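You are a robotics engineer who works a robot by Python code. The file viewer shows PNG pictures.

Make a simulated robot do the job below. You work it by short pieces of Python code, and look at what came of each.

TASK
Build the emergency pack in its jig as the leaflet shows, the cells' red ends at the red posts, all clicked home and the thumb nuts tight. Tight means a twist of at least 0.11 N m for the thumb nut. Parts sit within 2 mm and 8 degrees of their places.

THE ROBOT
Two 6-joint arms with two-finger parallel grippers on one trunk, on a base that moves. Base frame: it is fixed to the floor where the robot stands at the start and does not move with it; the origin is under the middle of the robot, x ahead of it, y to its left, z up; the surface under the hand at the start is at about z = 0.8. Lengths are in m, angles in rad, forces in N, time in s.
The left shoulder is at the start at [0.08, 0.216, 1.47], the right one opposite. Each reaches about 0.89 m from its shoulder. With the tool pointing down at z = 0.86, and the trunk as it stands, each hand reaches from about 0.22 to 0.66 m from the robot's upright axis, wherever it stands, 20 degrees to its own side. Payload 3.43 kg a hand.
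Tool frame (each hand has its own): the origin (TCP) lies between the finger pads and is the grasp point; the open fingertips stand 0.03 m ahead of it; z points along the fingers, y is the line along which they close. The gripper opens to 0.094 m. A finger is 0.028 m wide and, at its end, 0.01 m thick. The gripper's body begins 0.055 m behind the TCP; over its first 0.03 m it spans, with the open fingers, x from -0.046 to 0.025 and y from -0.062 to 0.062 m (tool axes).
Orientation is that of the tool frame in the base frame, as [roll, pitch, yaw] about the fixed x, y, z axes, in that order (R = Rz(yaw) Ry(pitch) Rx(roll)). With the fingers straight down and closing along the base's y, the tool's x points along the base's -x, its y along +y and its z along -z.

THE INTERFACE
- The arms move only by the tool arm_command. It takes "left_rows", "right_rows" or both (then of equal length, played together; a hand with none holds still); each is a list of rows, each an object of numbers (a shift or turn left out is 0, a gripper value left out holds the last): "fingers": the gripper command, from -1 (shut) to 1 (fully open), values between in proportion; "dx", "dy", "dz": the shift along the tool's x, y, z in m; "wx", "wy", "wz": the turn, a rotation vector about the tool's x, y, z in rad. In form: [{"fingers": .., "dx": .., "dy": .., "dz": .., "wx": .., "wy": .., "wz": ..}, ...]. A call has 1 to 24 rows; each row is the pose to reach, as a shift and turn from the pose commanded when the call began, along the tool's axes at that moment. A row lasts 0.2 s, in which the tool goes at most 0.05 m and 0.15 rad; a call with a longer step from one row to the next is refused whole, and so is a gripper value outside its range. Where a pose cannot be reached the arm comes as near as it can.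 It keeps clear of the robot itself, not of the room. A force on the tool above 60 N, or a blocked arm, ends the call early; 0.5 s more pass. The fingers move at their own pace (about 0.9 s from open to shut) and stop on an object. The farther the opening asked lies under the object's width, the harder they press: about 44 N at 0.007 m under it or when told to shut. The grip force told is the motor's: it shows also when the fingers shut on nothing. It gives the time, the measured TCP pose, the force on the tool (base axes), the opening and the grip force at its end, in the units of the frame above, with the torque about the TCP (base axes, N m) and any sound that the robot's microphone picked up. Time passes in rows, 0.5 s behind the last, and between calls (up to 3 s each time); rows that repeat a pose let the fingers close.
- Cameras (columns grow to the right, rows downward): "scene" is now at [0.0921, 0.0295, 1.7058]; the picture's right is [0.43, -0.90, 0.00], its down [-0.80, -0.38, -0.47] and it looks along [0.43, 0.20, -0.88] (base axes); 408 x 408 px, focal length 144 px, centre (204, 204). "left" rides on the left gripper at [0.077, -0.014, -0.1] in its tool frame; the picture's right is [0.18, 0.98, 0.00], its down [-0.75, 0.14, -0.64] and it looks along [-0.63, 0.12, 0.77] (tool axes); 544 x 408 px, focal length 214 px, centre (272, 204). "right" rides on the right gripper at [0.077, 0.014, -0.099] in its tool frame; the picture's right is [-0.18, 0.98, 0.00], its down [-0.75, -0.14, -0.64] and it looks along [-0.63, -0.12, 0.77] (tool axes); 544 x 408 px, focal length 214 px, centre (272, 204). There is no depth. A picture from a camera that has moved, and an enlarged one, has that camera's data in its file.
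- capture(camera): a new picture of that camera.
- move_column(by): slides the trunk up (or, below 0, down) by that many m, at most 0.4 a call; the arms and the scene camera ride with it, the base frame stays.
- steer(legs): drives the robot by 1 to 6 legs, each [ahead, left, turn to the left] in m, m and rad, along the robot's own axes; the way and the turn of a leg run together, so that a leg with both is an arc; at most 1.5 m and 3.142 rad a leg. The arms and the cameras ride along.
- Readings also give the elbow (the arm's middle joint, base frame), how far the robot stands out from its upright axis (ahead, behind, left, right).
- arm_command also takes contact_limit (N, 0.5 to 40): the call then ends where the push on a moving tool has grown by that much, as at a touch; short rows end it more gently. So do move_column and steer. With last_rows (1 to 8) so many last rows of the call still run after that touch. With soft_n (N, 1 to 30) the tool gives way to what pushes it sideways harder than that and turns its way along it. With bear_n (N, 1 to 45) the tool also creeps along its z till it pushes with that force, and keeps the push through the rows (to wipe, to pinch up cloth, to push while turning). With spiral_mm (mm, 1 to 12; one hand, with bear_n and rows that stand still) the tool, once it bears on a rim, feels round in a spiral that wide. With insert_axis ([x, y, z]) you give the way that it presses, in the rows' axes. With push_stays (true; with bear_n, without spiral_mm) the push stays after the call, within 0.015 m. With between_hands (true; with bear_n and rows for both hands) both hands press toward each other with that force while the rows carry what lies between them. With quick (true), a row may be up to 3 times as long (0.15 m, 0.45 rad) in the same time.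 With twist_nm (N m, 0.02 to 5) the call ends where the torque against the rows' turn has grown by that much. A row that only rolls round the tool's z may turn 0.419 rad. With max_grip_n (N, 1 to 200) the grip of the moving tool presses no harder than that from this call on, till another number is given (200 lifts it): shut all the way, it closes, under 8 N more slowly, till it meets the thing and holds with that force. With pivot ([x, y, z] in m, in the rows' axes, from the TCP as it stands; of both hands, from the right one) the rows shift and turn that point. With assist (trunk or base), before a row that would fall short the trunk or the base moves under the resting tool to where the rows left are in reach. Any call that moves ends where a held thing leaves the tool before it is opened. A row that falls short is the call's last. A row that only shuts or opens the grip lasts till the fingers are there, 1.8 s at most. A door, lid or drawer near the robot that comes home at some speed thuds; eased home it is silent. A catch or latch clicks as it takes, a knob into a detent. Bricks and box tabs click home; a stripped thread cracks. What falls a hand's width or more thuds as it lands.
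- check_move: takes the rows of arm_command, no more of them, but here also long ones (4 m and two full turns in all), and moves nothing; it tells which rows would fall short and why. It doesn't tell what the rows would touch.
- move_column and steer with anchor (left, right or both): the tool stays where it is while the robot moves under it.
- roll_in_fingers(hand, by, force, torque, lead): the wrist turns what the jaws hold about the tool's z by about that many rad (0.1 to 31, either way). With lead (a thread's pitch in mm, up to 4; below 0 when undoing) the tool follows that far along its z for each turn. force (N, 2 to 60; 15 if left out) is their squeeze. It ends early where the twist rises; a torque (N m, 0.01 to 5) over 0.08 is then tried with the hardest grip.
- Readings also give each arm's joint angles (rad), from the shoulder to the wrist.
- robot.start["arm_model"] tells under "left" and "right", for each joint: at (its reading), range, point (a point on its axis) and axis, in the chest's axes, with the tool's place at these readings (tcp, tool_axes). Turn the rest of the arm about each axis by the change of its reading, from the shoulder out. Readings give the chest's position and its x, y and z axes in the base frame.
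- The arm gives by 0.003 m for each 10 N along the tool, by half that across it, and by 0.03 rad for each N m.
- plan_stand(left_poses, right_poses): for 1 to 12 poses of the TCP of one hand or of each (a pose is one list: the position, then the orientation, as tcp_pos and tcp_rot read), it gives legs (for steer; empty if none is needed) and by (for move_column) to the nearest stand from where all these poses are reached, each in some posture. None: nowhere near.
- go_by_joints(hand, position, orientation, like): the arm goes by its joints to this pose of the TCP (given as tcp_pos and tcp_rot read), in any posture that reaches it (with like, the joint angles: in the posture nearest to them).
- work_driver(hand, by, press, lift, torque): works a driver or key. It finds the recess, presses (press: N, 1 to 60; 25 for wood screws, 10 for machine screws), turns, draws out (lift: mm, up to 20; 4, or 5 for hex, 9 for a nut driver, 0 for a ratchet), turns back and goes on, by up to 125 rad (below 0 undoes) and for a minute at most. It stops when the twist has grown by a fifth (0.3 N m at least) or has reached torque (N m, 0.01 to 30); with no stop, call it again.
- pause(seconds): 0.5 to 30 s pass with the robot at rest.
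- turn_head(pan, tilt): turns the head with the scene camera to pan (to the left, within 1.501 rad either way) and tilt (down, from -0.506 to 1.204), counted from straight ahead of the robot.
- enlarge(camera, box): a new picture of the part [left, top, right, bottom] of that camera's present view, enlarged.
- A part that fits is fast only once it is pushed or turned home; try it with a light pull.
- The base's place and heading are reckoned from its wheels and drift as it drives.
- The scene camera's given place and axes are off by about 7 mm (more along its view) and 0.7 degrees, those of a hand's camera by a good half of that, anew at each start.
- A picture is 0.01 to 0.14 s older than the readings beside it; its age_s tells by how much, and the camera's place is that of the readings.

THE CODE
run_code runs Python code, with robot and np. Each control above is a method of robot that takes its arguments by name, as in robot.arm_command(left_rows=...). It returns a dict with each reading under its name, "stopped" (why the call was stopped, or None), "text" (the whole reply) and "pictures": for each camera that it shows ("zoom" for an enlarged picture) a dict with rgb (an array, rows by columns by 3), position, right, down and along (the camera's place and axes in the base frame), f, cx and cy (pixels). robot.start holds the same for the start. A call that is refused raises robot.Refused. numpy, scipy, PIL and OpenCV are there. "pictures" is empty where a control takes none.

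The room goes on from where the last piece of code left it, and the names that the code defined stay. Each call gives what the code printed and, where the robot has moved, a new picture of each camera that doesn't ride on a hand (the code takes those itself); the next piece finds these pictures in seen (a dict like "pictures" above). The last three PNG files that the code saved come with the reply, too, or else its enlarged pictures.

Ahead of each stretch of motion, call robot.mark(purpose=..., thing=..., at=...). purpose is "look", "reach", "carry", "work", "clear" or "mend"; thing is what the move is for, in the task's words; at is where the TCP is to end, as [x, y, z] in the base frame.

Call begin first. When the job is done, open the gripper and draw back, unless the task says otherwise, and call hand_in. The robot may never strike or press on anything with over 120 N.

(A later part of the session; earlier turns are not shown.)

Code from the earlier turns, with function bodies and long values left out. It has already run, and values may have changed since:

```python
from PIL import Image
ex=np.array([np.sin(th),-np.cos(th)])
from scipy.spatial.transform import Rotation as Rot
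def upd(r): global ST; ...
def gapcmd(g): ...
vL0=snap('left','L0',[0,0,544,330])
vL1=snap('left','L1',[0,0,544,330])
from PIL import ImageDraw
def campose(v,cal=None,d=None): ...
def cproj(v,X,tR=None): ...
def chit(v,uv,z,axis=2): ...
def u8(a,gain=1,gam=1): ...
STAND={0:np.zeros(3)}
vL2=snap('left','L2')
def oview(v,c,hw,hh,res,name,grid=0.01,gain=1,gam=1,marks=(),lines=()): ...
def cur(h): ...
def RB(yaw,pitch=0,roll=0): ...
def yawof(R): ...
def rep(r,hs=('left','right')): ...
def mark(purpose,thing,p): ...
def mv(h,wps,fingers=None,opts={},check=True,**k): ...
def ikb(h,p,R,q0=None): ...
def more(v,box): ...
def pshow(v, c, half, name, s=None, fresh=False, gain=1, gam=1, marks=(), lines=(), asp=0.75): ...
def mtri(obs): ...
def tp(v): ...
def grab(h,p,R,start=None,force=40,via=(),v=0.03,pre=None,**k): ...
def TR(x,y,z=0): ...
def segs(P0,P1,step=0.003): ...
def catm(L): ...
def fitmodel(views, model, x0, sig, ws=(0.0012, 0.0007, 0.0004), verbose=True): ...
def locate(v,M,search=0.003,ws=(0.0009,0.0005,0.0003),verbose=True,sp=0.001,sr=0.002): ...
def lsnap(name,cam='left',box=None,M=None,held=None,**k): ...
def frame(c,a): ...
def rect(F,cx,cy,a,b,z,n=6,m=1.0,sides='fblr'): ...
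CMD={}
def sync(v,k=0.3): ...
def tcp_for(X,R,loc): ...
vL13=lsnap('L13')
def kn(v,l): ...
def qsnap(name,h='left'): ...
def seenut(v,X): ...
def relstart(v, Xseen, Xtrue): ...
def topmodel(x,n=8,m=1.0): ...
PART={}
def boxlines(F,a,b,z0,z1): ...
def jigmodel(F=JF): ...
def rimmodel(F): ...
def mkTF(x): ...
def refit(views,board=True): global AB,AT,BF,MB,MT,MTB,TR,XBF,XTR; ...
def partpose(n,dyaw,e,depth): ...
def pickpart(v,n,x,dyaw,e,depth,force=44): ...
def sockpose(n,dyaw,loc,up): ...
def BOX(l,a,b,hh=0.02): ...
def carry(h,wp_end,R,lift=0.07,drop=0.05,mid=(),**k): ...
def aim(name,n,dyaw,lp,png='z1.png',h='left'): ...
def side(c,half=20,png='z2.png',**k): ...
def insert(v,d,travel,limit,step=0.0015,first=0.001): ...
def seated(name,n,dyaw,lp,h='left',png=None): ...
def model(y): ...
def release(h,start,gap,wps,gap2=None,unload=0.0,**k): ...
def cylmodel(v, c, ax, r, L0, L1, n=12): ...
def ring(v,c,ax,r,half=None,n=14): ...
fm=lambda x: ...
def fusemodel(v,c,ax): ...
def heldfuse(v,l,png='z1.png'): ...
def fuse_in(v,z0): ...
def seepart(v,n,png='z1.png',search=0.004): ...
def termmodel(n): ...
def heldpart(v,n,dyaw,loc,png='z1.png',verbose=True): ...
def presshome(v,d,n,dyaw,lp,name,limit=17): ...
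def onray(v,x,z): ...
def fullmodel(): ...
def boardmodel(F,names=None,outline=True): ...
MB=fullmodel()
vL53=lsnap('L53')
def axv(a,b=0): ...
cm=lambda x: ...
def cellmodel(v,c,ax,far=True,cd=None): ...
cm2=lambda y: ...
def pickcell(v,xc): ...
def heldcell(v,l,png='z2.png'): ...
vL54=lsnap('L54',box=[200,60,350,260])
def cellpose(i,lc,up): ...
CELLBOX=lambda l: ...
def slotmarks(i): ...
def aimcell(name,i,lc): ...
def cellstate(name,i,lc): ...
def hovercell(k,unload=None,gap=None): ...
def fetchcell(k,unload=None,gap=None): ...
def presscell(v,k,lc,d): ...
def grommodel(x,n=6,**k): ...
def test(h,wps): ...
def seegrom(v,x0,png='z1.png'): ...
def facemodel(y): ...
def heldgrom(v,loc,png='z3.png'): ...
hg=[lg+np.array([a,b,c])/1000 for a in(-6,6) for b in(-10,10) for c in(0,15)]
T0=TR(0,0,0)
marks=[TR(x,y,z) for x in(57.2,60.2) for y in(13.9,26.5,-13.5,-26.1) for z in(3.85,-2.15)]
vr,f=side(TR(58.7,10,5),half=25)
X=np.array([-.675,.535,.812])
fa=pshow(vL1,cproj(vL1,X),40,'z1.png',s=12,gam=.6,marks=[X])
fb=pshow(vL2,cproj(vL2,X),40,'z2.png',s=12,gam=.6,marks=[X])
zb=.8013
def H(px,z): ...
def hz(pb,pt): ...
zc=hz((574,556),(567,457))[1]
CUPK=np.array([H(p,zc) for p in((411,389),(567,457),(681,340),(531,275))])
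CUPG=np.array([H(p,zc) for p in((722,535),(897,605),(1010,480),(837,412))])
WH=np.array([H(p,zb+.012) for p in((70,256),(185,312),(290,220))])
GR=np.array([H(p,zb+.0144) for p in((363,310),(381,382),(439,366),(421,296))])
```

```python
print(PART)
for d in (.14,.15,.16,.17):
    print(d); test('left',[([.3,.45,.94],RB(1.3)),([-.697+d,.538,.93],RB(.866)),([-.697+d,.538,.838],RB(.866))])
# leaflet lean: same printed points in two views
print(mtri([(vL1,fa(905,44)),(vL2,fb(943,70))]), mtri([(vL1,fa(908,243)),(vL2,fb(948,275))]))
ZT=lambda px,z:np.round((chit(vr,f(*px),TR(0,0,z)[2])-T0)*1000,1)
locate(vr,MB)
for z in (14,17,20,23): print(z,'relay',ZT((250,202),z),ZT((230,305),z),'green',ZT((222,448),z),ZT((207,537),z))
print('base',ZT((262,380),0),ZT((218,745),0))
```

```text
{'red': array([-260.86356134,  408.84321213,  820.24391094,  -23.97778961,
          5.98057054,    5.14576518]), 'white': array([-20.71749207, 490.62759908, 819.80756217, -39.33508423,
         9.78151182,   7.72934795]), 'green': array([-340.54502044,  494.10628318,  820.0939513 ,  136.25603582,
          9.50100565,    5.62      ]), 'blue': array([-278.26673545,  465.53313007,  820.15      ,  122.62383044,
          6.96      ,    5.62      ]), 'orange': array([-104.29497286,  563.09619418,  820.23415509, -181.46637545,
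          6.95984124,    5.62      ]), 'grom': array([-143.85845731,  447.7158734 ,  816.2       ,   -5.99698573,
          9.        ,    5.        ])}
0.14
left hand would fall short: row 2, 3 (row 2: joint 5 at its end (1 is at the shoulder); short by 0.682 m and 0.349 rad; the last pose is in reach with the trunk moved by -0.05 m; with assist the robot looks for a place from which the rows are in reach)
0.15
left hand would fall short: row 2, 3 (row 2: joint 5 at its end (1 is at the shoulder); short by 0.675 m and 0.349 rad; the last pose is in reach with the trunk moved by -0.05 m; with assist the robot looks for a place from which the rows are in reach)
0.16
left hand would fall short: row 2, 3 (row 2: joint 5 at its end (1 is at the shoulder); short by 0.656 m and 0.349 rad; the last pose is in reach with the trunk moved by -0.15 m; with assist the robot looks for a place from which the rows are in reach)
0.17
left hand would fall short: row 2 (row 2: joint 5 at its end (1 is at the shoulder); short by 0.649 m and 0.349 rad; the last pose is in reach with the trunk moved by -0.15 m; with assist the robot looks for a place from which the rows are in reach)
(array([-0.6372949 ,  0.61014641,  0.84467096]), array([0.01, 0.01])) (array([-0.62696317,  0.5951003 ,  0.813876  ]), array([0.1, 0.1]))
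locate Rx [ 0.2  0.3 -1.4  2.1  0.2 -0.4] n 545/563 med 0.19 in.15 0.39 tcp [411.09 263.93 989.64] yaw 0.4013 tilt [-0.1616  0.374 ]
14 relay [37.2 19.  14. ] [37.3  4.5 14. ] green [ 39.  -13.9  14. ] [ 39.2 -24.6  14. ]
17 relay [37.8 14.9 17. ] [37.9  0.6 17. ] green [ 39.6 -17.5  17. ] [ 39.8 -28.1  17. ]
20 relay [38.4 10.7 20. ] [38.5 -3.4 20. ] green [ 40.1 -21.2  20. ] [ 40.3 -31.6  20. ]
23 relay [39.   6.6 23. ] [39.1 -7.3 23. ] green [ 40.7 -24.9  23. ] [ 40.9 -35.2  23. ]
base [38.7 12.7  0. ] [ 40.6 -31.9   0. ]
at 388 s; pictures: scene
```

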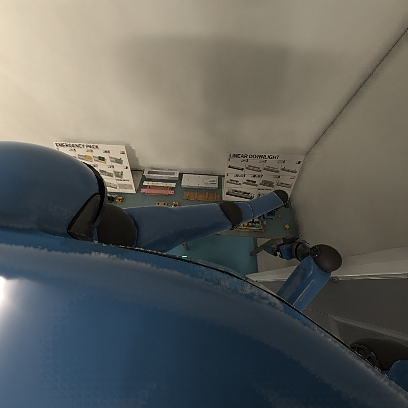

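```python
p0,R0=CMD['left']
for d in (.15,.16,.17,.18):
    print(d); test('left',[(p0+[0,0,.06],R0),([-.1,.49,.91],RB(1.1)),([-.697+d,.538,.90],RB(.866)),([-.697+d,.538,.838],RB(.866))])
# heights of things on the way
v=vL2; oview(v,np.array([-.52,.5,.82]),.25,.13,.0005,'z1.png',grid=.05,gam=.7)
```

```text
0.15
left hand would fall short: row 4 (row 4: the arm is stretched; short by 0.032 m and 0.0 rad; the last pose is in reach with the trunk moved by -0.05 m; with assist the robot looks for a place from which the rows are in reach)
0.16
left hand would fall short: row 4 (row 4: the arm is stretched; short by 0.017 m and 0.0 rad; the last pose is in reach with the trunk moved by -0.15 m; with assist the robot looks for a place from which the rows are in reach)
0.17
left hand would fall short: row 4 (row 4: the arm is stretched; short by 0.004 m and 0.0 rad; the last pose is in reach with the trunk moved by -0.15 m; with assist the robot looks for a place from which the rows are in reach)
0.18
every row is in reach
z1.png L2 x0=-770.0 y0=630.0 mm, 0.500 mm/px, z=820.0 cam [-364.6  293.8 1050. ]
at 388 s; pictures: scene, z1.png
```

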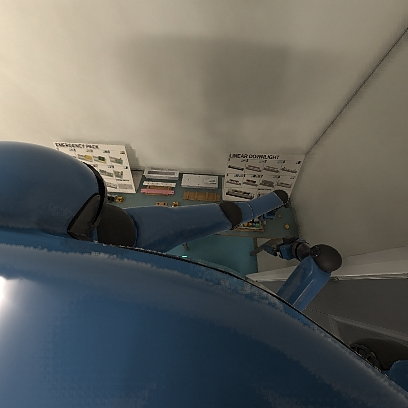

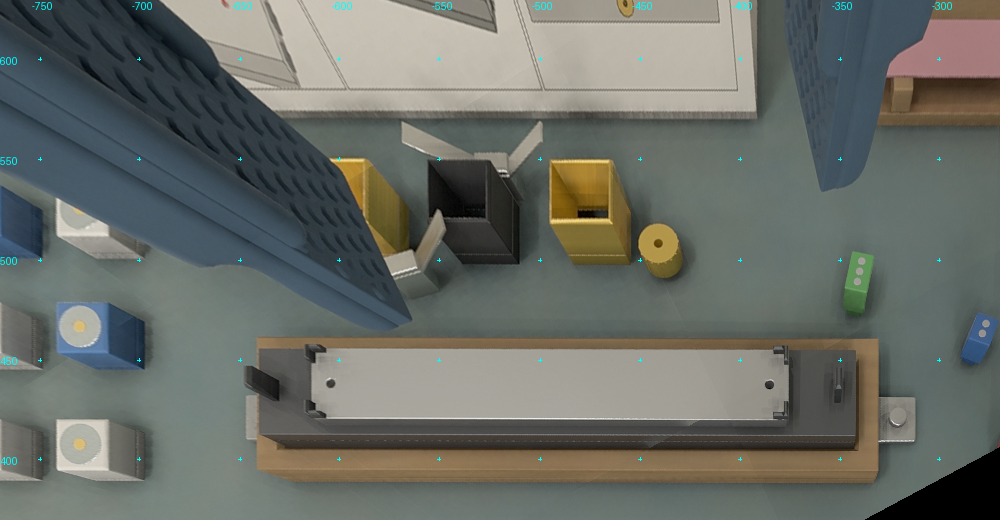

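```python
def px2(x,y): return np.array([543-x/2,407-y/2])
print('stool foot',chit(vL54,px2(296,752),0.0)*1000,chit(vL54,px2(282,752),0.0)*1000,chit(vL53,px2(302,753),0.0)*1000)
print('roller L',mtri([(vL13,px2(648,752)),(vL54,px2(378,806))]))
print('roller R',mtri([(vL13,px2(697,687)),(vL54,px2(466,808))]))
for z in (.1,.15,.2):
    print(z,[np.round(chit(vL13,px2(*p),z)[:2]*1000) for p in((690,698),(660,712),(642,745),(641,780),(650,812))],[np.round(chit(vL54,px2(*p),z)[:2]*1000) for p in((392,803),(420,794),(455,800))])
for z in (.25,.35):
    print('body',z,[np.round(chit(vL13,px2(*p),z)[:2]*1000) for p in((682,810),(680,760),(700,690),(760,647),(900,612))])
fa2=pshow(vL13,px2(640,740),80,'z1.png',s=6,gam=.6)
fb2=pshow(vL54,px2(330,740),90,'z2.png',s=5.5,gam=.6)
```

```text
stool foot [-325.63053804  281.96395578    0.        ] [-3.49038953e+02  2.77752855e+02 -1.11022302e-13] [-319.86303911  282.09560643    0.        ]
roller L (array([-0.11532066,  0.25785133,  0.17292593]), array([2.81, 2.81]))
roller R (array([-0.0015063 ,  0.27492378,  0.17183514]), array([4.15, 4.15]))
0.1 [array([  1., 261.]), array([-53., 274.]), array([-105.,  259.]), array([-133.,  230.]), array([-146.,  197.])] [array([-116.,  260.]), array([-80., 276.]), array([-28., 279.])]
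0.15 [array([-14., 265.]), array([-64., 278.]), array([-113.,  263.]), array([-140.,  236.]), array([-152.,  205.])] [array([-104.,  264.]), array([-70., 280.]), array([-21., 282.])]
0.2 [array([-29., 269.]), array([-76., 281.]), array([-122.,  268.]), array([-147.,  242.]), array([-158.,  213.])] [array([-92., 269.]), array([-60., 283.]), array([-14., 286.])]
body 0.25 [array([-132.,  201.]), array([-101.,  235.]), array([-26., 272.]), array([ 84., 261.]), array([297., 175.])]
body 0.35 [array([-149.,  220.]), array([-122.,  248.]), array([-58., 280.]), array([ 36., 271.]), array([218., 197.])]
at 388 s; pictures: z1.png, z2.png
```

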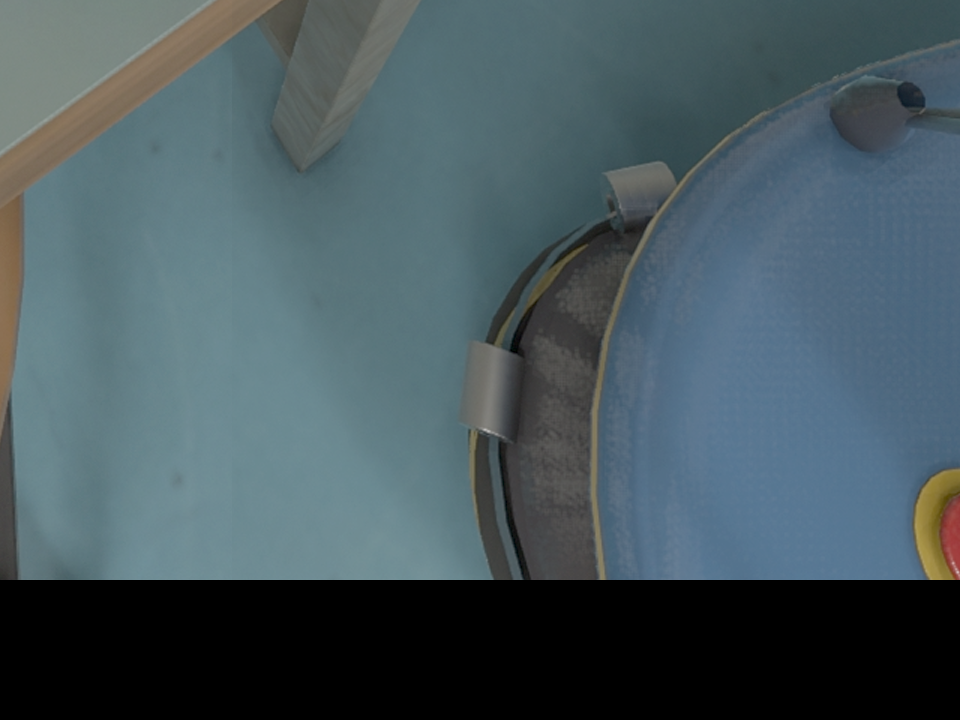

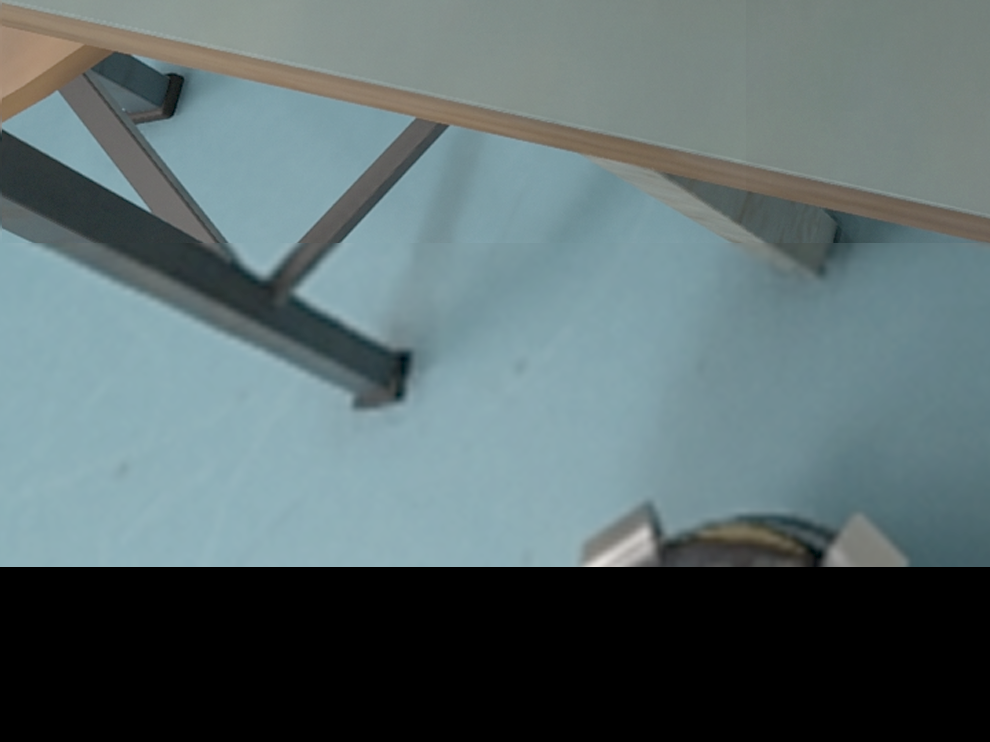

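```python
print(np.round([j['range'] for j in robot.start['arm_model']['left']['joints']],2) if 'joints' in robot.start['arm_model']['left'] else robot.start['arm_model']['left'].keys())
q0=None
for dz in (0,.04,.06,.08):
    print('trunk down',dz)
    for nm,p,yaw in (('g2',[-.697+.15,.538,.838],.866),('g2 hover',[-.697+.15,.538,.89],.866),('nut',[-.6245+.15,.562,.836],0),('mid',[-.08,.52,.89],.5),('notch',[.415,.436,.85],0),('notch hi',[.415,.436,.91],0),('cover',[.1,.713,.855],np.pi/2),('cover hi',[.1,.713,.92],np.pi/2)):
        q,e,pts=ikb('left',np.array(p)+[0,0,dz],RB(yaw)); print('  ',nm,np.round(q,2),np.round(e,4))
```

```text
dict_keys(['at', 'range', 'point', 'axis', 'slides', 'tcp', 'tool_axes'])
trunk down 0
   g2 [ 1.24  0.95  0.    0.22 -0.   -1.15 -0.01] 0.011
   g2 hover [ 1.24  0.84  0.    0.59 -0.   -1.43 -0.01] 0.0
   nut [ 1.13  0.71  0.    0.68 -0.   -1.38 -0.76] 0.0
   mid [ 0.36  0.05  0.    1.84  0.   -1.9   0.51] 0.0
   notch [-0.68  0.71  0.    0.71  0.   -1.42  1.05] 0.0
   notch hi [-0.68  0.67  0.    0.98  0.   -1.65  1.05] 0.0
   cover [ 0.05  0.82  0.    0.51  0.   -1.34  1.88] 0.0
   cover hi [ 0.05  0.74  0.    0.88  0.   -1.62  1.88] 0.0
trunk down 0.04
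   g2 [ 1.24  0.87  0.    0.49 -0.   -1.36 -0.01] 0.0
   g2 hover [ 1.24  0.8   0.    0.79 -0.   -1.6  -0.01] 0.0
   nut [ 1.13  0.66  0.    0.89 -0.   -1.55 -0.76] 0.0
   mid [ 0.36  0.08  0.    1.93  0.   -2.01  0.51] 0.0028
   notch [-0.68  0.68  0.    0.9   0.   -1.58  1.05] 0.0
   notch hi [-0.68  0.67  0.    1.1   0.   -1.77  1.05] 0.0
   cover [ 0.05  0.76  0.    0.77  0.   -1.53  1.88] 0.0
   cover hi [ 0.05  0.74  0.    1.    0.   -1.74  1.88] 0.0
trunk down 0.06
   g2 [ 1.24  0.83  0.    0.64 -0.   -1.47 -0.01] 0.0
   g2 hover [ 1.24  0.8   0.    0.87 -0.   -1.66 -0.01] 0.0
   nut [ 1.13  0.65  0.    0.97 -0.   -1.62 -0.76] 0.0
   mid [ 0.36  0.08  0.    1.97  0.   -2.01  0.51] 0.0171
   notch [-0.68  0.67  0.    0.98  0.   -1.65  1.05] 0.0
   notch hi [-0.68  0.68  0.    1.15  0.   -1.83  1.05] 0.0
   cover [ 0.05  0.74  0.    0.86  0.   -1.6   1.88] 0.0
   cover hi [ 0.05  0.75  0.    1.05  0.   -1.8   1.88] 0.0
trunk down 0.08
   g2 [ 1.24  0.81  0.    0.74 -0.   -1.55 -0.01] 0.0
   g2 hover [ 1.24  0.8   0.    0.93 -0.   -1.73 -0.01] 0.0
   nut [ 1.13  0.65  0.    1.03 -0.   -1.68 -0.76] 0.0
   mid [ 0.36  0.07  0.    2.01  0.   -2.01  0.51] 0.0313
   notch [-0.68  0.67  0.    1.04  0.   -1.71  1.05] 0.0
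   notch hi [-0.68  0.69  0.    1.19  0.   -1.88  1.05] 0.0
   cover [ 0.05  0.74  0.    0.93  0.   -1.67  1.88] 0.0
   cover hi [ 0.05  0.76  0.    1.1   0.   -1.86  1.88] 0.0
at 388 s; pictures: none, as the robot has not moved
```

```python
st=CMD['left']; p0,R0=st
G2=np.array([-.6869,.5296,.8157]); A2=0.866; R2=RB(A2)
g2=tcp_for(G2,R2,[0.0135,0,0.0235]); print(g2)
D=0.15
mark('clear','black grommet',p0+[0,0,.06])
r=release('left',st,0.024,[(p0+[0,0,.06],R0)],v=0.03)
mark('reach','second black grommet',g2)
r=mv('left',[([.2,.52,.915],RB(1.4)),([-.1,.55,.915],RB(1.15)),([g2[0]+D,g2[1]-.002,.925],R2)],fingers=gapcmd(.017),start=CMD['left'],v=0.048)
vR3=lsnap('R3','right',M=MB)
pshow(vR3,cproj(vR3,TR(58.7,10,5)),25,'z2.png',fresh=True,gam=.7,marks=[TR(58.7+a,20.2+b,12.3) for a in(-5,5) for b in(-9,9)])
print(ex)
```

```text
[-0.69718354  0.53834636  0.8392    ]
t=390.1 stopped=None chest=1.390
 left b=[417.6 465.6 910.3] yaw=1.5643 tilt=[ 0.0001 -0.0009] F=[-0.2 -1.   0.8] T=[-0.04  0.04  0.  ] gap=24.2 gf=0.1
t=394.9 stopped=None chest=1.390
 left b=[-548.1  538.1  921.5] yaw=0.8639 tilt=[ 0.0026 -0.0006] F=[ 0.  -0.5  0. ] T=[-0.01  0.01 -0.01] gap=17.2 gf=0.0
locate R3 [ 0.3 -0.4 -1.   3.8 -0.3  0.4] n 546/561 med 0.15 in.15 0.49 tcp [410.89 265.13 988.52] yaw 0.4000 tilt [-0.1615  0.3745]
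[ 0.3582476  -0.93362662]
at 395 s; pictures: scene, z2.png
```

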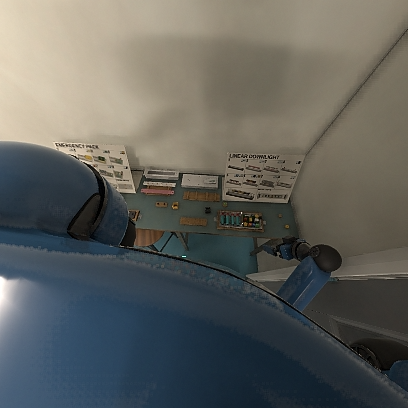

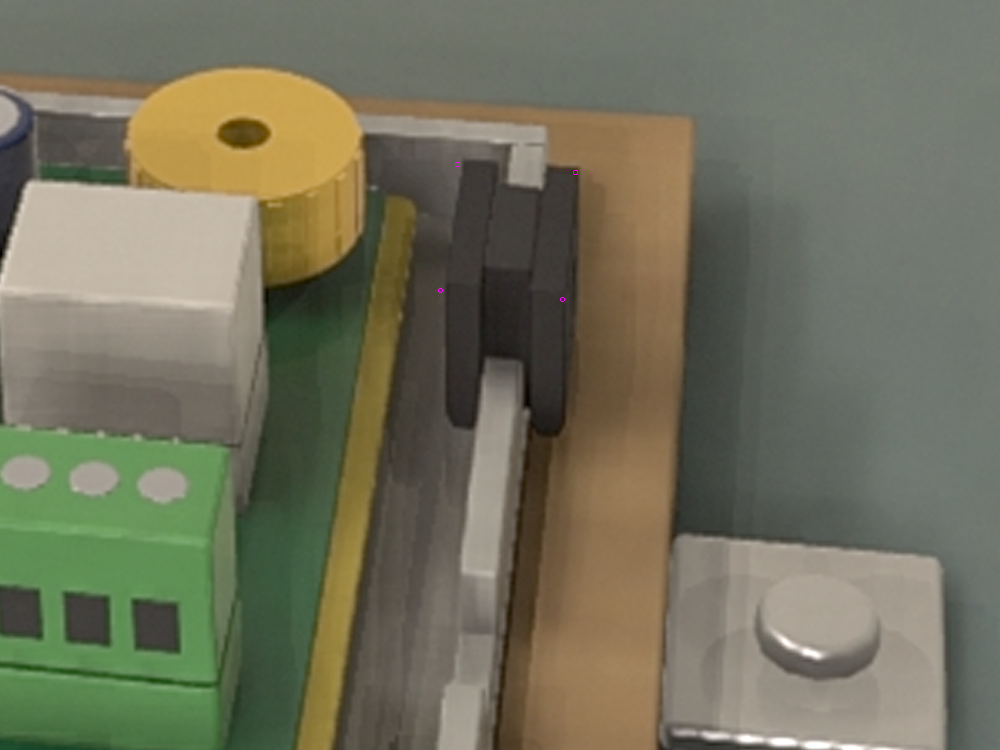

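```python
vL66=lsnap('L66')
r=upd(robot.steer(legs=[[-D*ex[0],-D*ex[1],0]])); rep(r,('left','right')); print(r['text'][-300:])
r=upd(robot.move_column(by=-0.04)); rep(r,('left','right'))
CUR=2; STAND[2]=STAND[1].copy()
vL67=v=lsnap('L67')
G2[2]=.8163
oview(v,np.array([-.67,.535,.8163]),.09,.065,.00018,'z1.png',gam=.6)
Image.fromarray(v['full']['rgb'][::-1,::-1]).resize((1088,816),Image.LANCZOS).save('z2.png')
```

```text
t=397.1 stopped=None chest=1.390
 left b=[-697.8  538.1  921.8] yaw=0.8662 tilt=[ 0.0038 -0.0005] F=[-1.3  0.3  0.3] T=[-0.03 -0.01  0.02] gap=17.2 gf=0.0
 right b=[260.3 264.9 990.7] yaw=0.4004 tilt=[-0.1595  0.3717] F=[ 0.4 -0.6 -0.4] T=[-0.03 -0.03  0.01] gap=93.9 gf=0.0
, 1.0323]
trunk travel left (down, up): [-0.721, 0.119]
robot x, y, heading: [-0.0212, 0.0544, -0.003]
stands out: [0.418, 0.353, 0.84, 0.347]
chest position: [-0.0217, 0.0558, 1.3904]
chest axes: [[1.0, -0.0012, 0.0004], [0.0012, 1.0, -0.0015], [-0.0004, 0.0015, 1.0]]
head pan, tilt: [0.443, 1.079]
t=398.2 stopped=None chest=1.353
 left b=[-695.3  539.1  883.8] yaw=0.8644 tilt=[ 0.0026 -0.0005] F=[-0.2  0.4 -0.3] T=[0.02 0.02 0.03] gap=17.2 gf=0.1
 right b=[262.3 264.9 950.2] yaw=0.3987 tilt=[-0.1624  0.3726] F=[ 0.9  1.  -0.8] T=[ 0.01 -0.05  0.01] gap=93.9 gf=0.2
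z1.png L67 x0=-760.0 y0=600.0 mm, 0.180 mm/px, z=816.3 cam [-625.5  497.2  982.2]
at 398 s; pictures: scene, z1.png, z2.png
```

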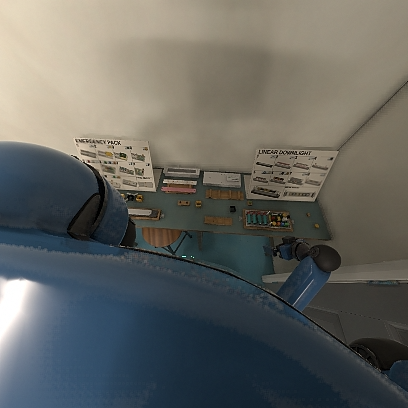

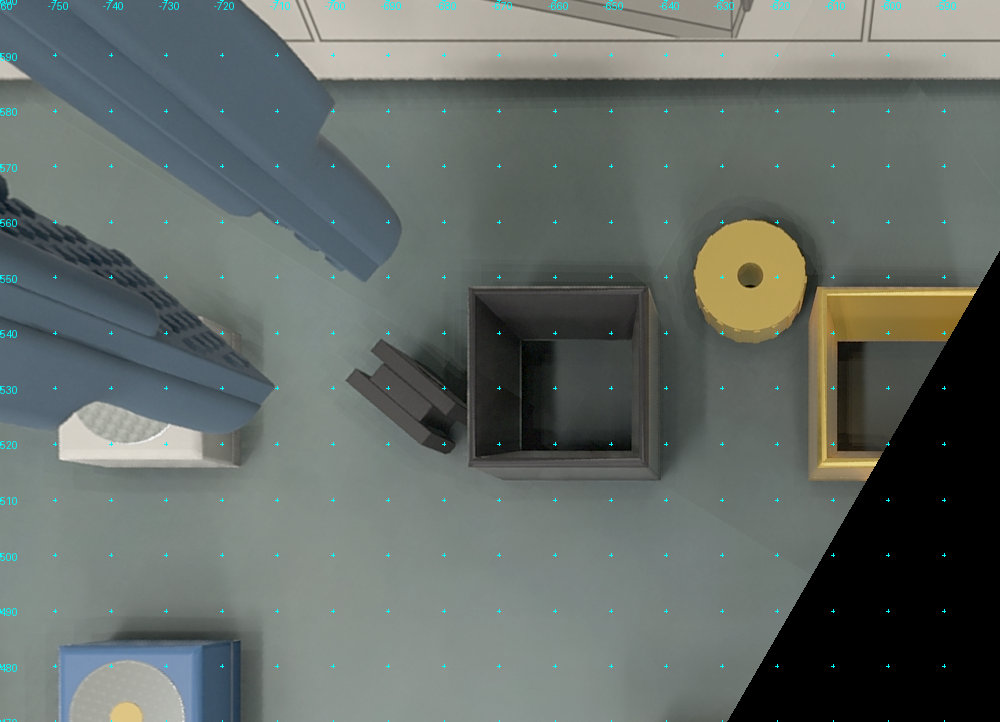

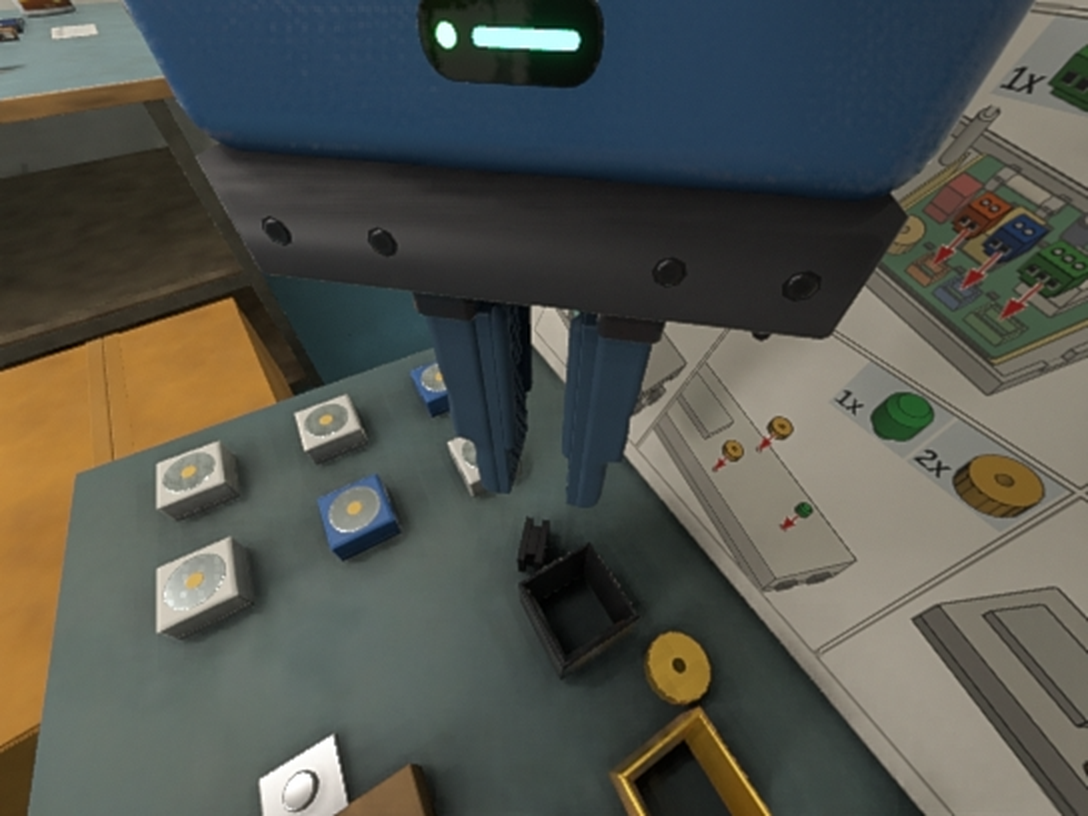

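```python
v=vL67
x=seegrom(v,[-688,529.3,816.3,-70.5],png='z1.png'); print(x)
def cupmodel(y,**k):
    F=frame(np.array(y[:3])/1000,y[3]/100); return rect(F,0,0,y[4],y[4],0,n=10,m=1.5)
more(v,[215,65,305,133])
yc=fitmodel([v],cupmodel,[-658.2,530.6,823.5,0,15.2],[1,1,.3,2,.5],ws=(.0008,.0004,.0003)); print(yc)
p,R=tp(v); print('tcp',p*1000,yawof(R))
A2=x[3]/100+np.pi/2; R2=RB(A2); G2=x[:3]/1000
g2=tcp_for(G2,R2,[0.0135,0,0.0235]); print(g2,A2)
def fingerpolys(p,R,gap,z=.03,th=.010,hw=.014):
    return [[p+R@np.array([a,s*b,z]) for a,b in((-hw,gap/2),(hw,gap/2),(hw,gap/2+th),(-hw,gap/2+th),(-hw,gap/2))] for s in(-1,1)]
P=fingerpolys(g2,R2,.0172); print(np.round(np.array(P)[:,:4,:2]*1000,1))
print('cup left',yc[0]-yc[4])
oview(v,np.array([-.69,.535,.8098]),.05,.04,.0001,'z2.png',gam=.6,lines=P)
```

```text
fit [-688.138, 529.634, 815.371, -70.401] [('L67', 44, '0.02')]
[-688.13811976  529.63379659  815.37110274  -70.40094893]
fit [-657.925, 530.479, 823.502, -0.059, 15.479] [('L67', 40, '0.01')]
[-6.57925221e+02  5.30478535e+02  8.23502424e+02 -5.93222795e-02
  1.54788071e+01]
tcp [-695.32912785  539.10445369  883.8037956 ] 0.8644420870826054
[-0.69842854  0.53837206  0.8388711 ] 0.8667868375265592
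[[[-703.5  554. ]
  [-682.2  535.9]
  [-675.7  543.5]
  [-697.1  561.6]]

 [[-714.7  540.9]
  [-693.3  522.8]
  [-699.8  515.1]
  [-721.1  533.3]]]
cup left -673.4040277910628
z2.png L67 x0=-740.0 y0=575.0 mm, 0.100 mm/px, z=809.8 cam [-625.5  497.2  982.2]
at 398 s; pictures: z1.png, z2.png
```

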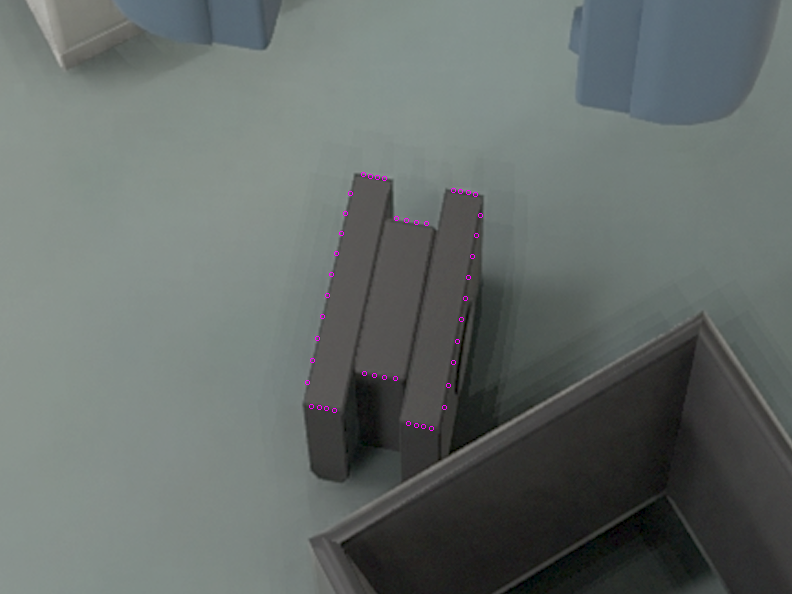

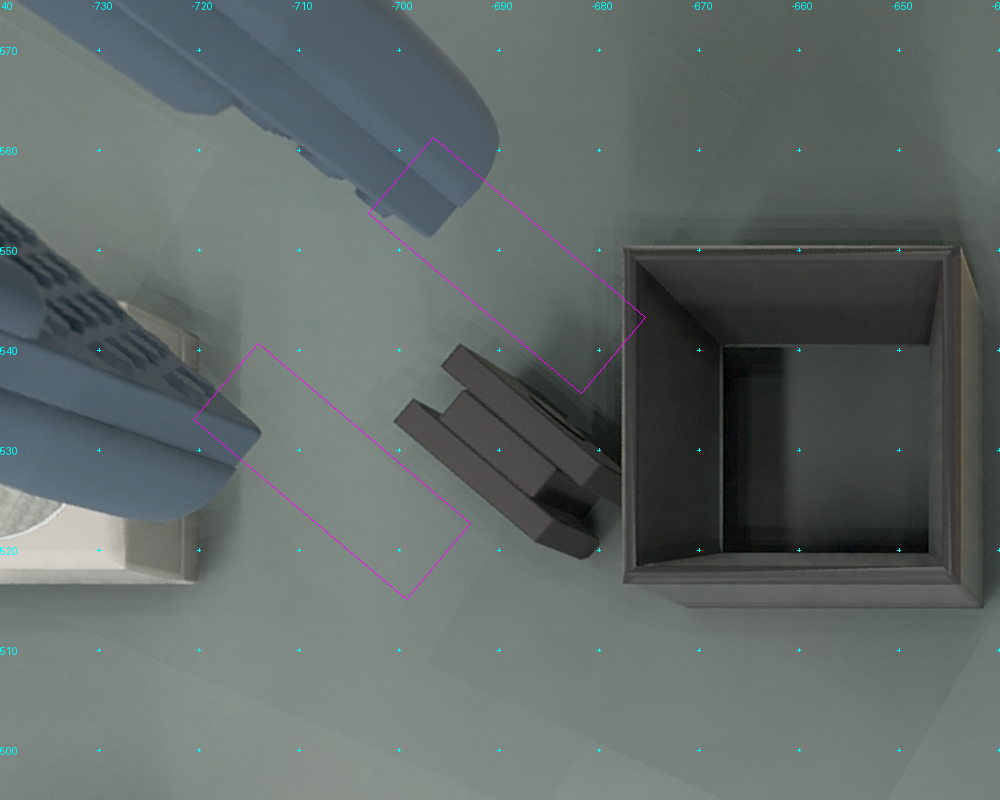

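```python
CMD['left']=cur('left'); CMD['right']=cur('right')
g2=tcp_for(G2,R2,[0.0142,0,0.022])
mark('reach','second black grommet',g2)
st=(tp(vL67)[0],CMD['left'][1])
r=grab('left',g2,R2,start=st,force=30,via=[(g2+[0,0,.028],R2)],v=0.014,blend=0.004)
vL68=v=lsnap('L68')
def heldgrom2(v,loc,png='z3.png'):
    p,R=tp(v); m=v.pop('mask',None)
    def model(y):
        Rg=R@Rot.from_rotvec([0,y[3]/100,0]).as_matrix()
        F=lambda u,w,z=0:p+R@np.array(y[:3])/1000+Rg@np.array([u,-w,-z])/1000
        L=[rect(F,0,s*3.5,9,1.5,0,n=5,m=.4,sides='r') for s in(-1,1)]+[rect(F,0,0,6,2,0,n=5,m=.5,sides='lr')]
        L+=[segs(F(1,s*5,0),F(8.5,s*5,0),.001) for s in(-1,1)]+[segs(F(9,s*5,-1),F(9,s*5,-12),.0015) for s in(-1,1)]
        L+=[segs(F(9,s*2.9,-15),F(9,s*4.1,-15),.0004) for s in(-1,1)]
        return catm(L)
    y=fitmodel([v],model,np.r_[np.array(loc)*1000,0],[1,.3,1,1],ws=(.0009,.0005,.0003))
    if m is not None: v['mask']=m
    if png: pshow(v,cproj(v,p+R@(y[:3]/1000+[0,0,.004])),36,png,s=12,marks=model(y)[0],gam=.55)
    return y[:3]/1000
lg=heldgrom2(v,[.0142,0,.022])
yc2=fitmodel([v],cupmodel,yc,[1,1,1,2,.02],ws=(.0015,.0006,.0003)); print(yc2-yc,tp(v)[0]*1000)
pshow(v,cproj(v,G2),70,'z1.png',fresh=True,gam=.6,marks=cupmodel(yc2)[0])
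```

```text
t=400.9 stopped=None chest=1.349
 left b=[-699.   540.   837.2] yaw=0.8628 tilt=[ 0.0024 -0.0005] F=[-0.4 -0.7 -0.2] T=[0. 0. 0.] gap=8.9 gf=29.2
Traceback (most recent call last):
  File "code132", line 20, in <module>
    lg=heldgrom2(v,[.0142,0,.022])
  File "code132", line 16, in heldgrom2
    y=fitmodel([v],model,np.r_[np.array(loc)*1000,0],[1,.3,1,1],ws=(.0009,.0005,.0003))
  File "code34", line 61, in fitmodel
    s=least_squares(res,x,x_scale=sig); x=s.x
  File "code34", line 59, in res
    P,_=model(y); r=np.concatenate([(((cproj(v,P)-e[0])*e[1]).sum(1)/e[2])[e[3]] for v,e in zip(views,E)])/(w/4)
                                       ~~~~~~~~~~^~~~~
ValueError: operands could not be broadcast together with shapes (54,2) (52,2)
at 401 s; pictures: scene, 2770_zoom.png, 2771_zoom.png, 2772_zoom.png
```

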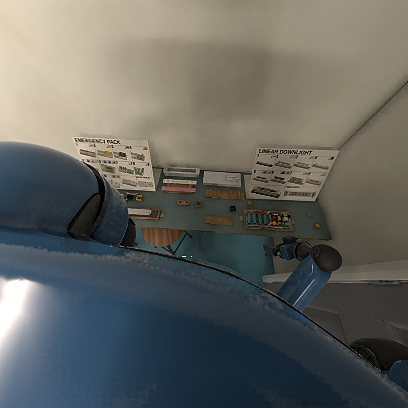

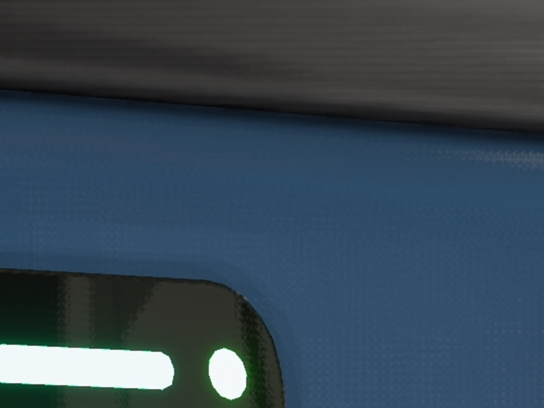

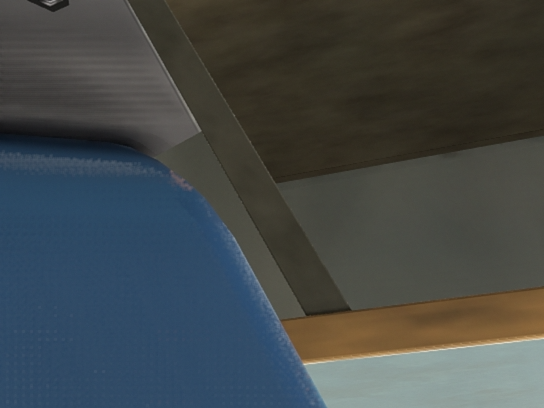

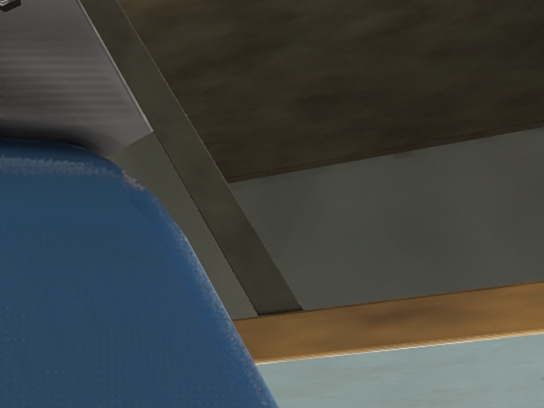

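```python
def heldgrom2(v,loc,png='z3.png'):
    p,R=tp(v); m=v.pop('mask',None); more(v,[227,100,317,168])
    def model(y):
        Rg=R@Rot.from_rotvec([0,y[3]/100,0]).as_matrix()
        F=lambda u,w,z=0:p+R@np.array(y[:3])/1000+Rg@np.array([u,-w,-z])/1000
        L=[rect(F,0,s*3.5,9,1.5,0,n=5,m=.4,sides='r') for s in(-1,1)]+[rect(F,0,0,6,2,0,n=5,m=.5,sides='lr')]
        L+=[segs(F(1,s*5,0),F(8.5,s*5,0),.00101) for s in(-1,1)]+[segs(F(9,s*5,-1),F(9,s*5,-12),.00151) for s in(-1,1)]
        L+=[segs(F(9,s*2.9,-15),F(9,s*4.1,-15),.00035) for s in(-1,1)]
        return catm(L)
    y=fitmodel([v],model,np.r_[np.array(loc)*1000,0],[1,.3,1,1],ws=(.0009,.0005,.0003))
    if m is not None: v['mask']=m
    if png: pshow(v,cproj(v,p+R@(y[:3]/1000+[0,0,.004])),36,png,s=12,marks=model(y)[0],gam=.55)
    return y[:3]/1000
v=vL68
lg=heldgrom2(v,[.0142,0,.022])
yc2=fitmodel([v],cupmodel,yc,[1,1,1,2,.02],ws=(.0015,.0006,.0003)); print(yc2-yc,tp(v)[0]*1000)
pshow(v,cproj(v,G2),70,'z1.png',fresh=True,gam=.6,marks=cupmodel(yc2)[0])
```

```text
fit [13.443, 0.468, 22.723, 0.919] [('L68', 52, '0.02')]
fit [-657.733, 531.114, 823.995, -0.43, 15.48] [('L68', 40, '0.03')]
[ 0.19230494  0.63578494  0.49296586 -0.37087904  0.00102139] [-698.95531299  539.97453955  837.21645246]
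at 401 s; pictures: z3.png, z1.png
```

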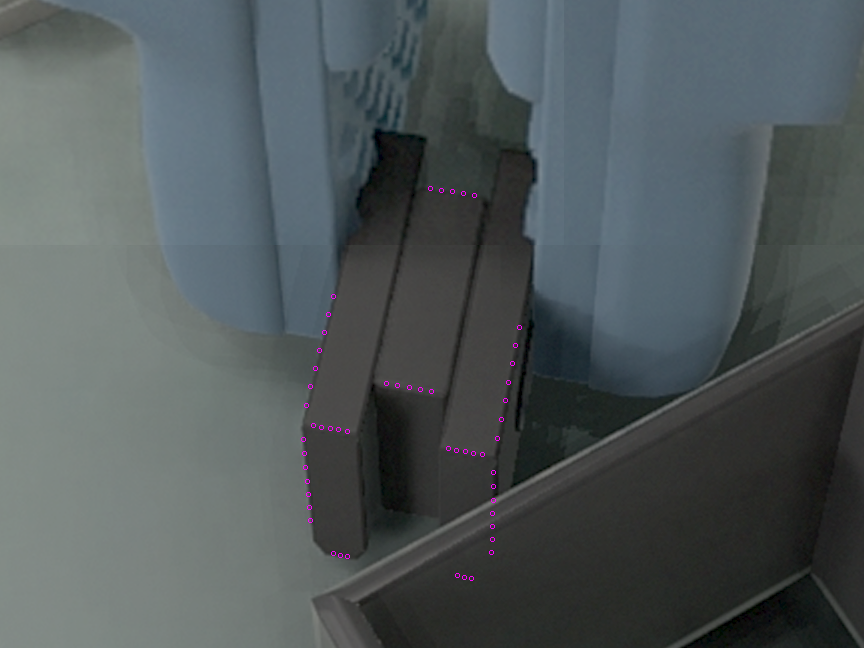

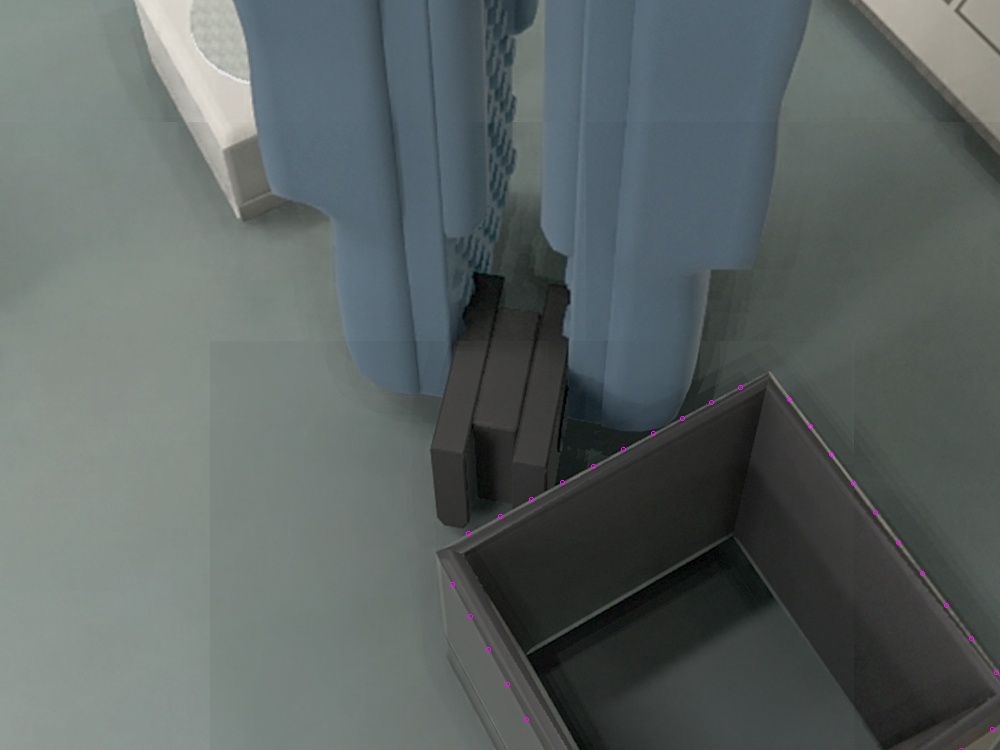

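```python
RG2=RB(AT)
mark('carry','second black grommet',tcp_for(TR(58.7,-19.8,13),RG2,lg))
p0,R0=CMD['left']
r=mv('left',[(p0+[-.001,0,.03],R0),(p0+[.02,-.01,.062],R0)],start=CMD['left'],v=0.025,blend=0.005)
r=upd(robot.steer(legs=[[D*ex[0],D*ex[1],0]])); rep(r,('left','right')); print([l for l in r['text'].split('\n') if 'heading' in l])
CUR=3; STAND[3]=STAND[1].copy()
CMD['left']=cur('left'); CMD['right']=cur('right')
hv=tcp_for(TR(58.7,-19.8,3.85+7+15),RG2,lg); print(hv)
r=mv('left',[([-.1,.55,.895],RB(.45)),([.2,.50,.905],RB(.15)),(hv+[0,0,.042],RG2),(hv,RG2)],start=CMD['left'],blend=0.02,v=0.048)
hg=[lg+np.array([a,b,c])/1000 for a in(-10,10) for b in(-6,6) for c in(0,16)]
vL69=v=lsnap('L69',M=MB,held=hg,search=0.005); sync(v)
lg=heldgrom2(v,lg)
p,R=tp(v); print('grommet top',(p+R@lg-TR(58.7,-19.8,0))*1000,'yaw',yawof(R)-AT)
pshow(v,cproj(v,TR(58.7,-15,5)),60,'z1.png',fresh=True,gam=.7,marks=marks)
vr,f=side(TR(58.7,-20,10),half=25)
```

```text
t=402.3 stopped=None chest=1.349
 left b=[-680.6  529.7  897.6] yaw=0.8626 tilt=[ 0.002  -0.0016] F=[ 0.1 -0.   0.1] T=[-0.02  0.02  0.01] gap=8.9 gf=30.0
t=404.2 stopped=None chest=1.349
 left b=[-527.7  528.4  899.8] yaw=0.8634 tilt=[-0.0006 -0.0012] F=[-0.1 -0.6  0.1] T=[0.01 0.03 0.04] gap=8.9 gf=30.1
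 right b=[415.5 264.4 949.2] yaw=0.3981 tilt=[-0.163   0.3713] F=[ 0.3 -0.6 -0.3] T=[ 0.02 -0.01  0.03] gap=93.9 gf=0.0
['robot x, y, heading: [0.0343, -0.0845, -0.002]']
[0.41531322 0.43647732 0.86282222]
CHECK: left hand would fall short: row 12, 13, 14 (row 12: joint 5 at its end (1 is at the shoulder); short by 0.046 m and 0.052 rad; another posture of the arm reaches the last pose; with assist the robot looks for a place from which the rows are in reach)
Traceback (most recent call last):
  File "code134", line 9, in <module>
    r=mv('left',[([-.1,.55,.895],RB(.45)),([.2,.50,.905],RB(.15)),(hv+[0,0,.042],RG2),(hv,RG2)],start=CMD['left'],blend=0.02,v=0.048)
  File "code24", line 26, in mv
    def mv(h,wps,fingers=None,opts={},check=True,**k): return run(h,mplan(h,wps,fingers,**k),check,**opts)
                                                              ~~~^^^^^^^^^^^^^^^^^^^^^^^^^^^^^^^^^^^^^^^^^
  File "code41", line 7, in run
    r=_run0(h,rows,check,**opts); l=rows[-1]
  File "code24", line 24, in run
    if not c.startswith('every row is in reach'): print('CHECK:',c); raise RuntimeError('not in reach')
                                                                     ^^^^^^^^^^^^^^^^^^^^^^^^^^^^^^^^^^
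RuntimeError: not in reach
at 404 s; pictures: scene
```

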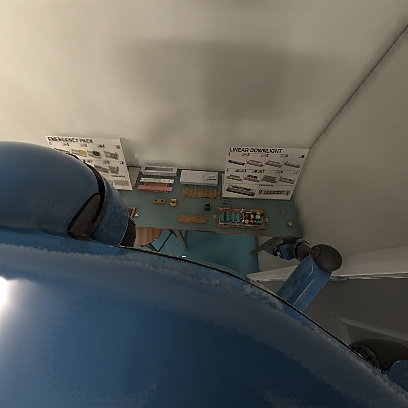

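```python
r=mv('left',[([-.30,.565,.893],RB(.7)),([-.07,.59,.890],RB(.45)),([.16,.555,.897],RB(.2)),(hv+[0,0,.04],RG2),(hv,RG2)],start=CMD['left'],blend=0.02,v=0.048)
hg=[lg+np.array([a,b,c])/1000 for a in(-10,10) for b in(-6,6) for c in(0,16)]
vL69=v=lsnap('L69',M=MB,held=hg,search=0.005); sync(v)
lg=heldgrom2(v,lg)
p,R=tp(v); print('grommet top',(p+R@lg-TR(58.7,-19.8,0))*1000,'yaw',yawof(R)-AT)
pshow(v,cproj(v,TR(58.7,-15,5)),60,'z1.png',fresh=True,gam=.7,marks=marks)
vr,f=side(TR(58.7,-20,10),half=25)
```

```text
t=409.1 stopped=None chest=1.350
 left b=[414.9 436.2 863.3] yaw=-0.0011 tilt=[ 0.001  -0.0025] F=[0.3 0.2 0. ] T=[-0.01 -0.01  0.01] gap=8.9 gf=29.9
locate L69 [ 0.2 -2.4 -1.6  7.7 -0.  -2. ] n 483/497 med 0.08 in.15 0.72 tcp [415.25 434.59 862.32] yaw -0.0031 tilt [0.001  0.0051]
  actual-cmd [-0.07 -1.89 -0.5 ] [ 5.1 -1.  -0.2]
fit [13.612, 0.25, 22.193, 1.532] [('L69', 54, '0.04')]
grommet top [ 0.16827815 -1.94302652 25.81122283] yaw -0.0002345851257446155
at 409 s; pictures: scene, z3.png, z1.png, z2.png
```

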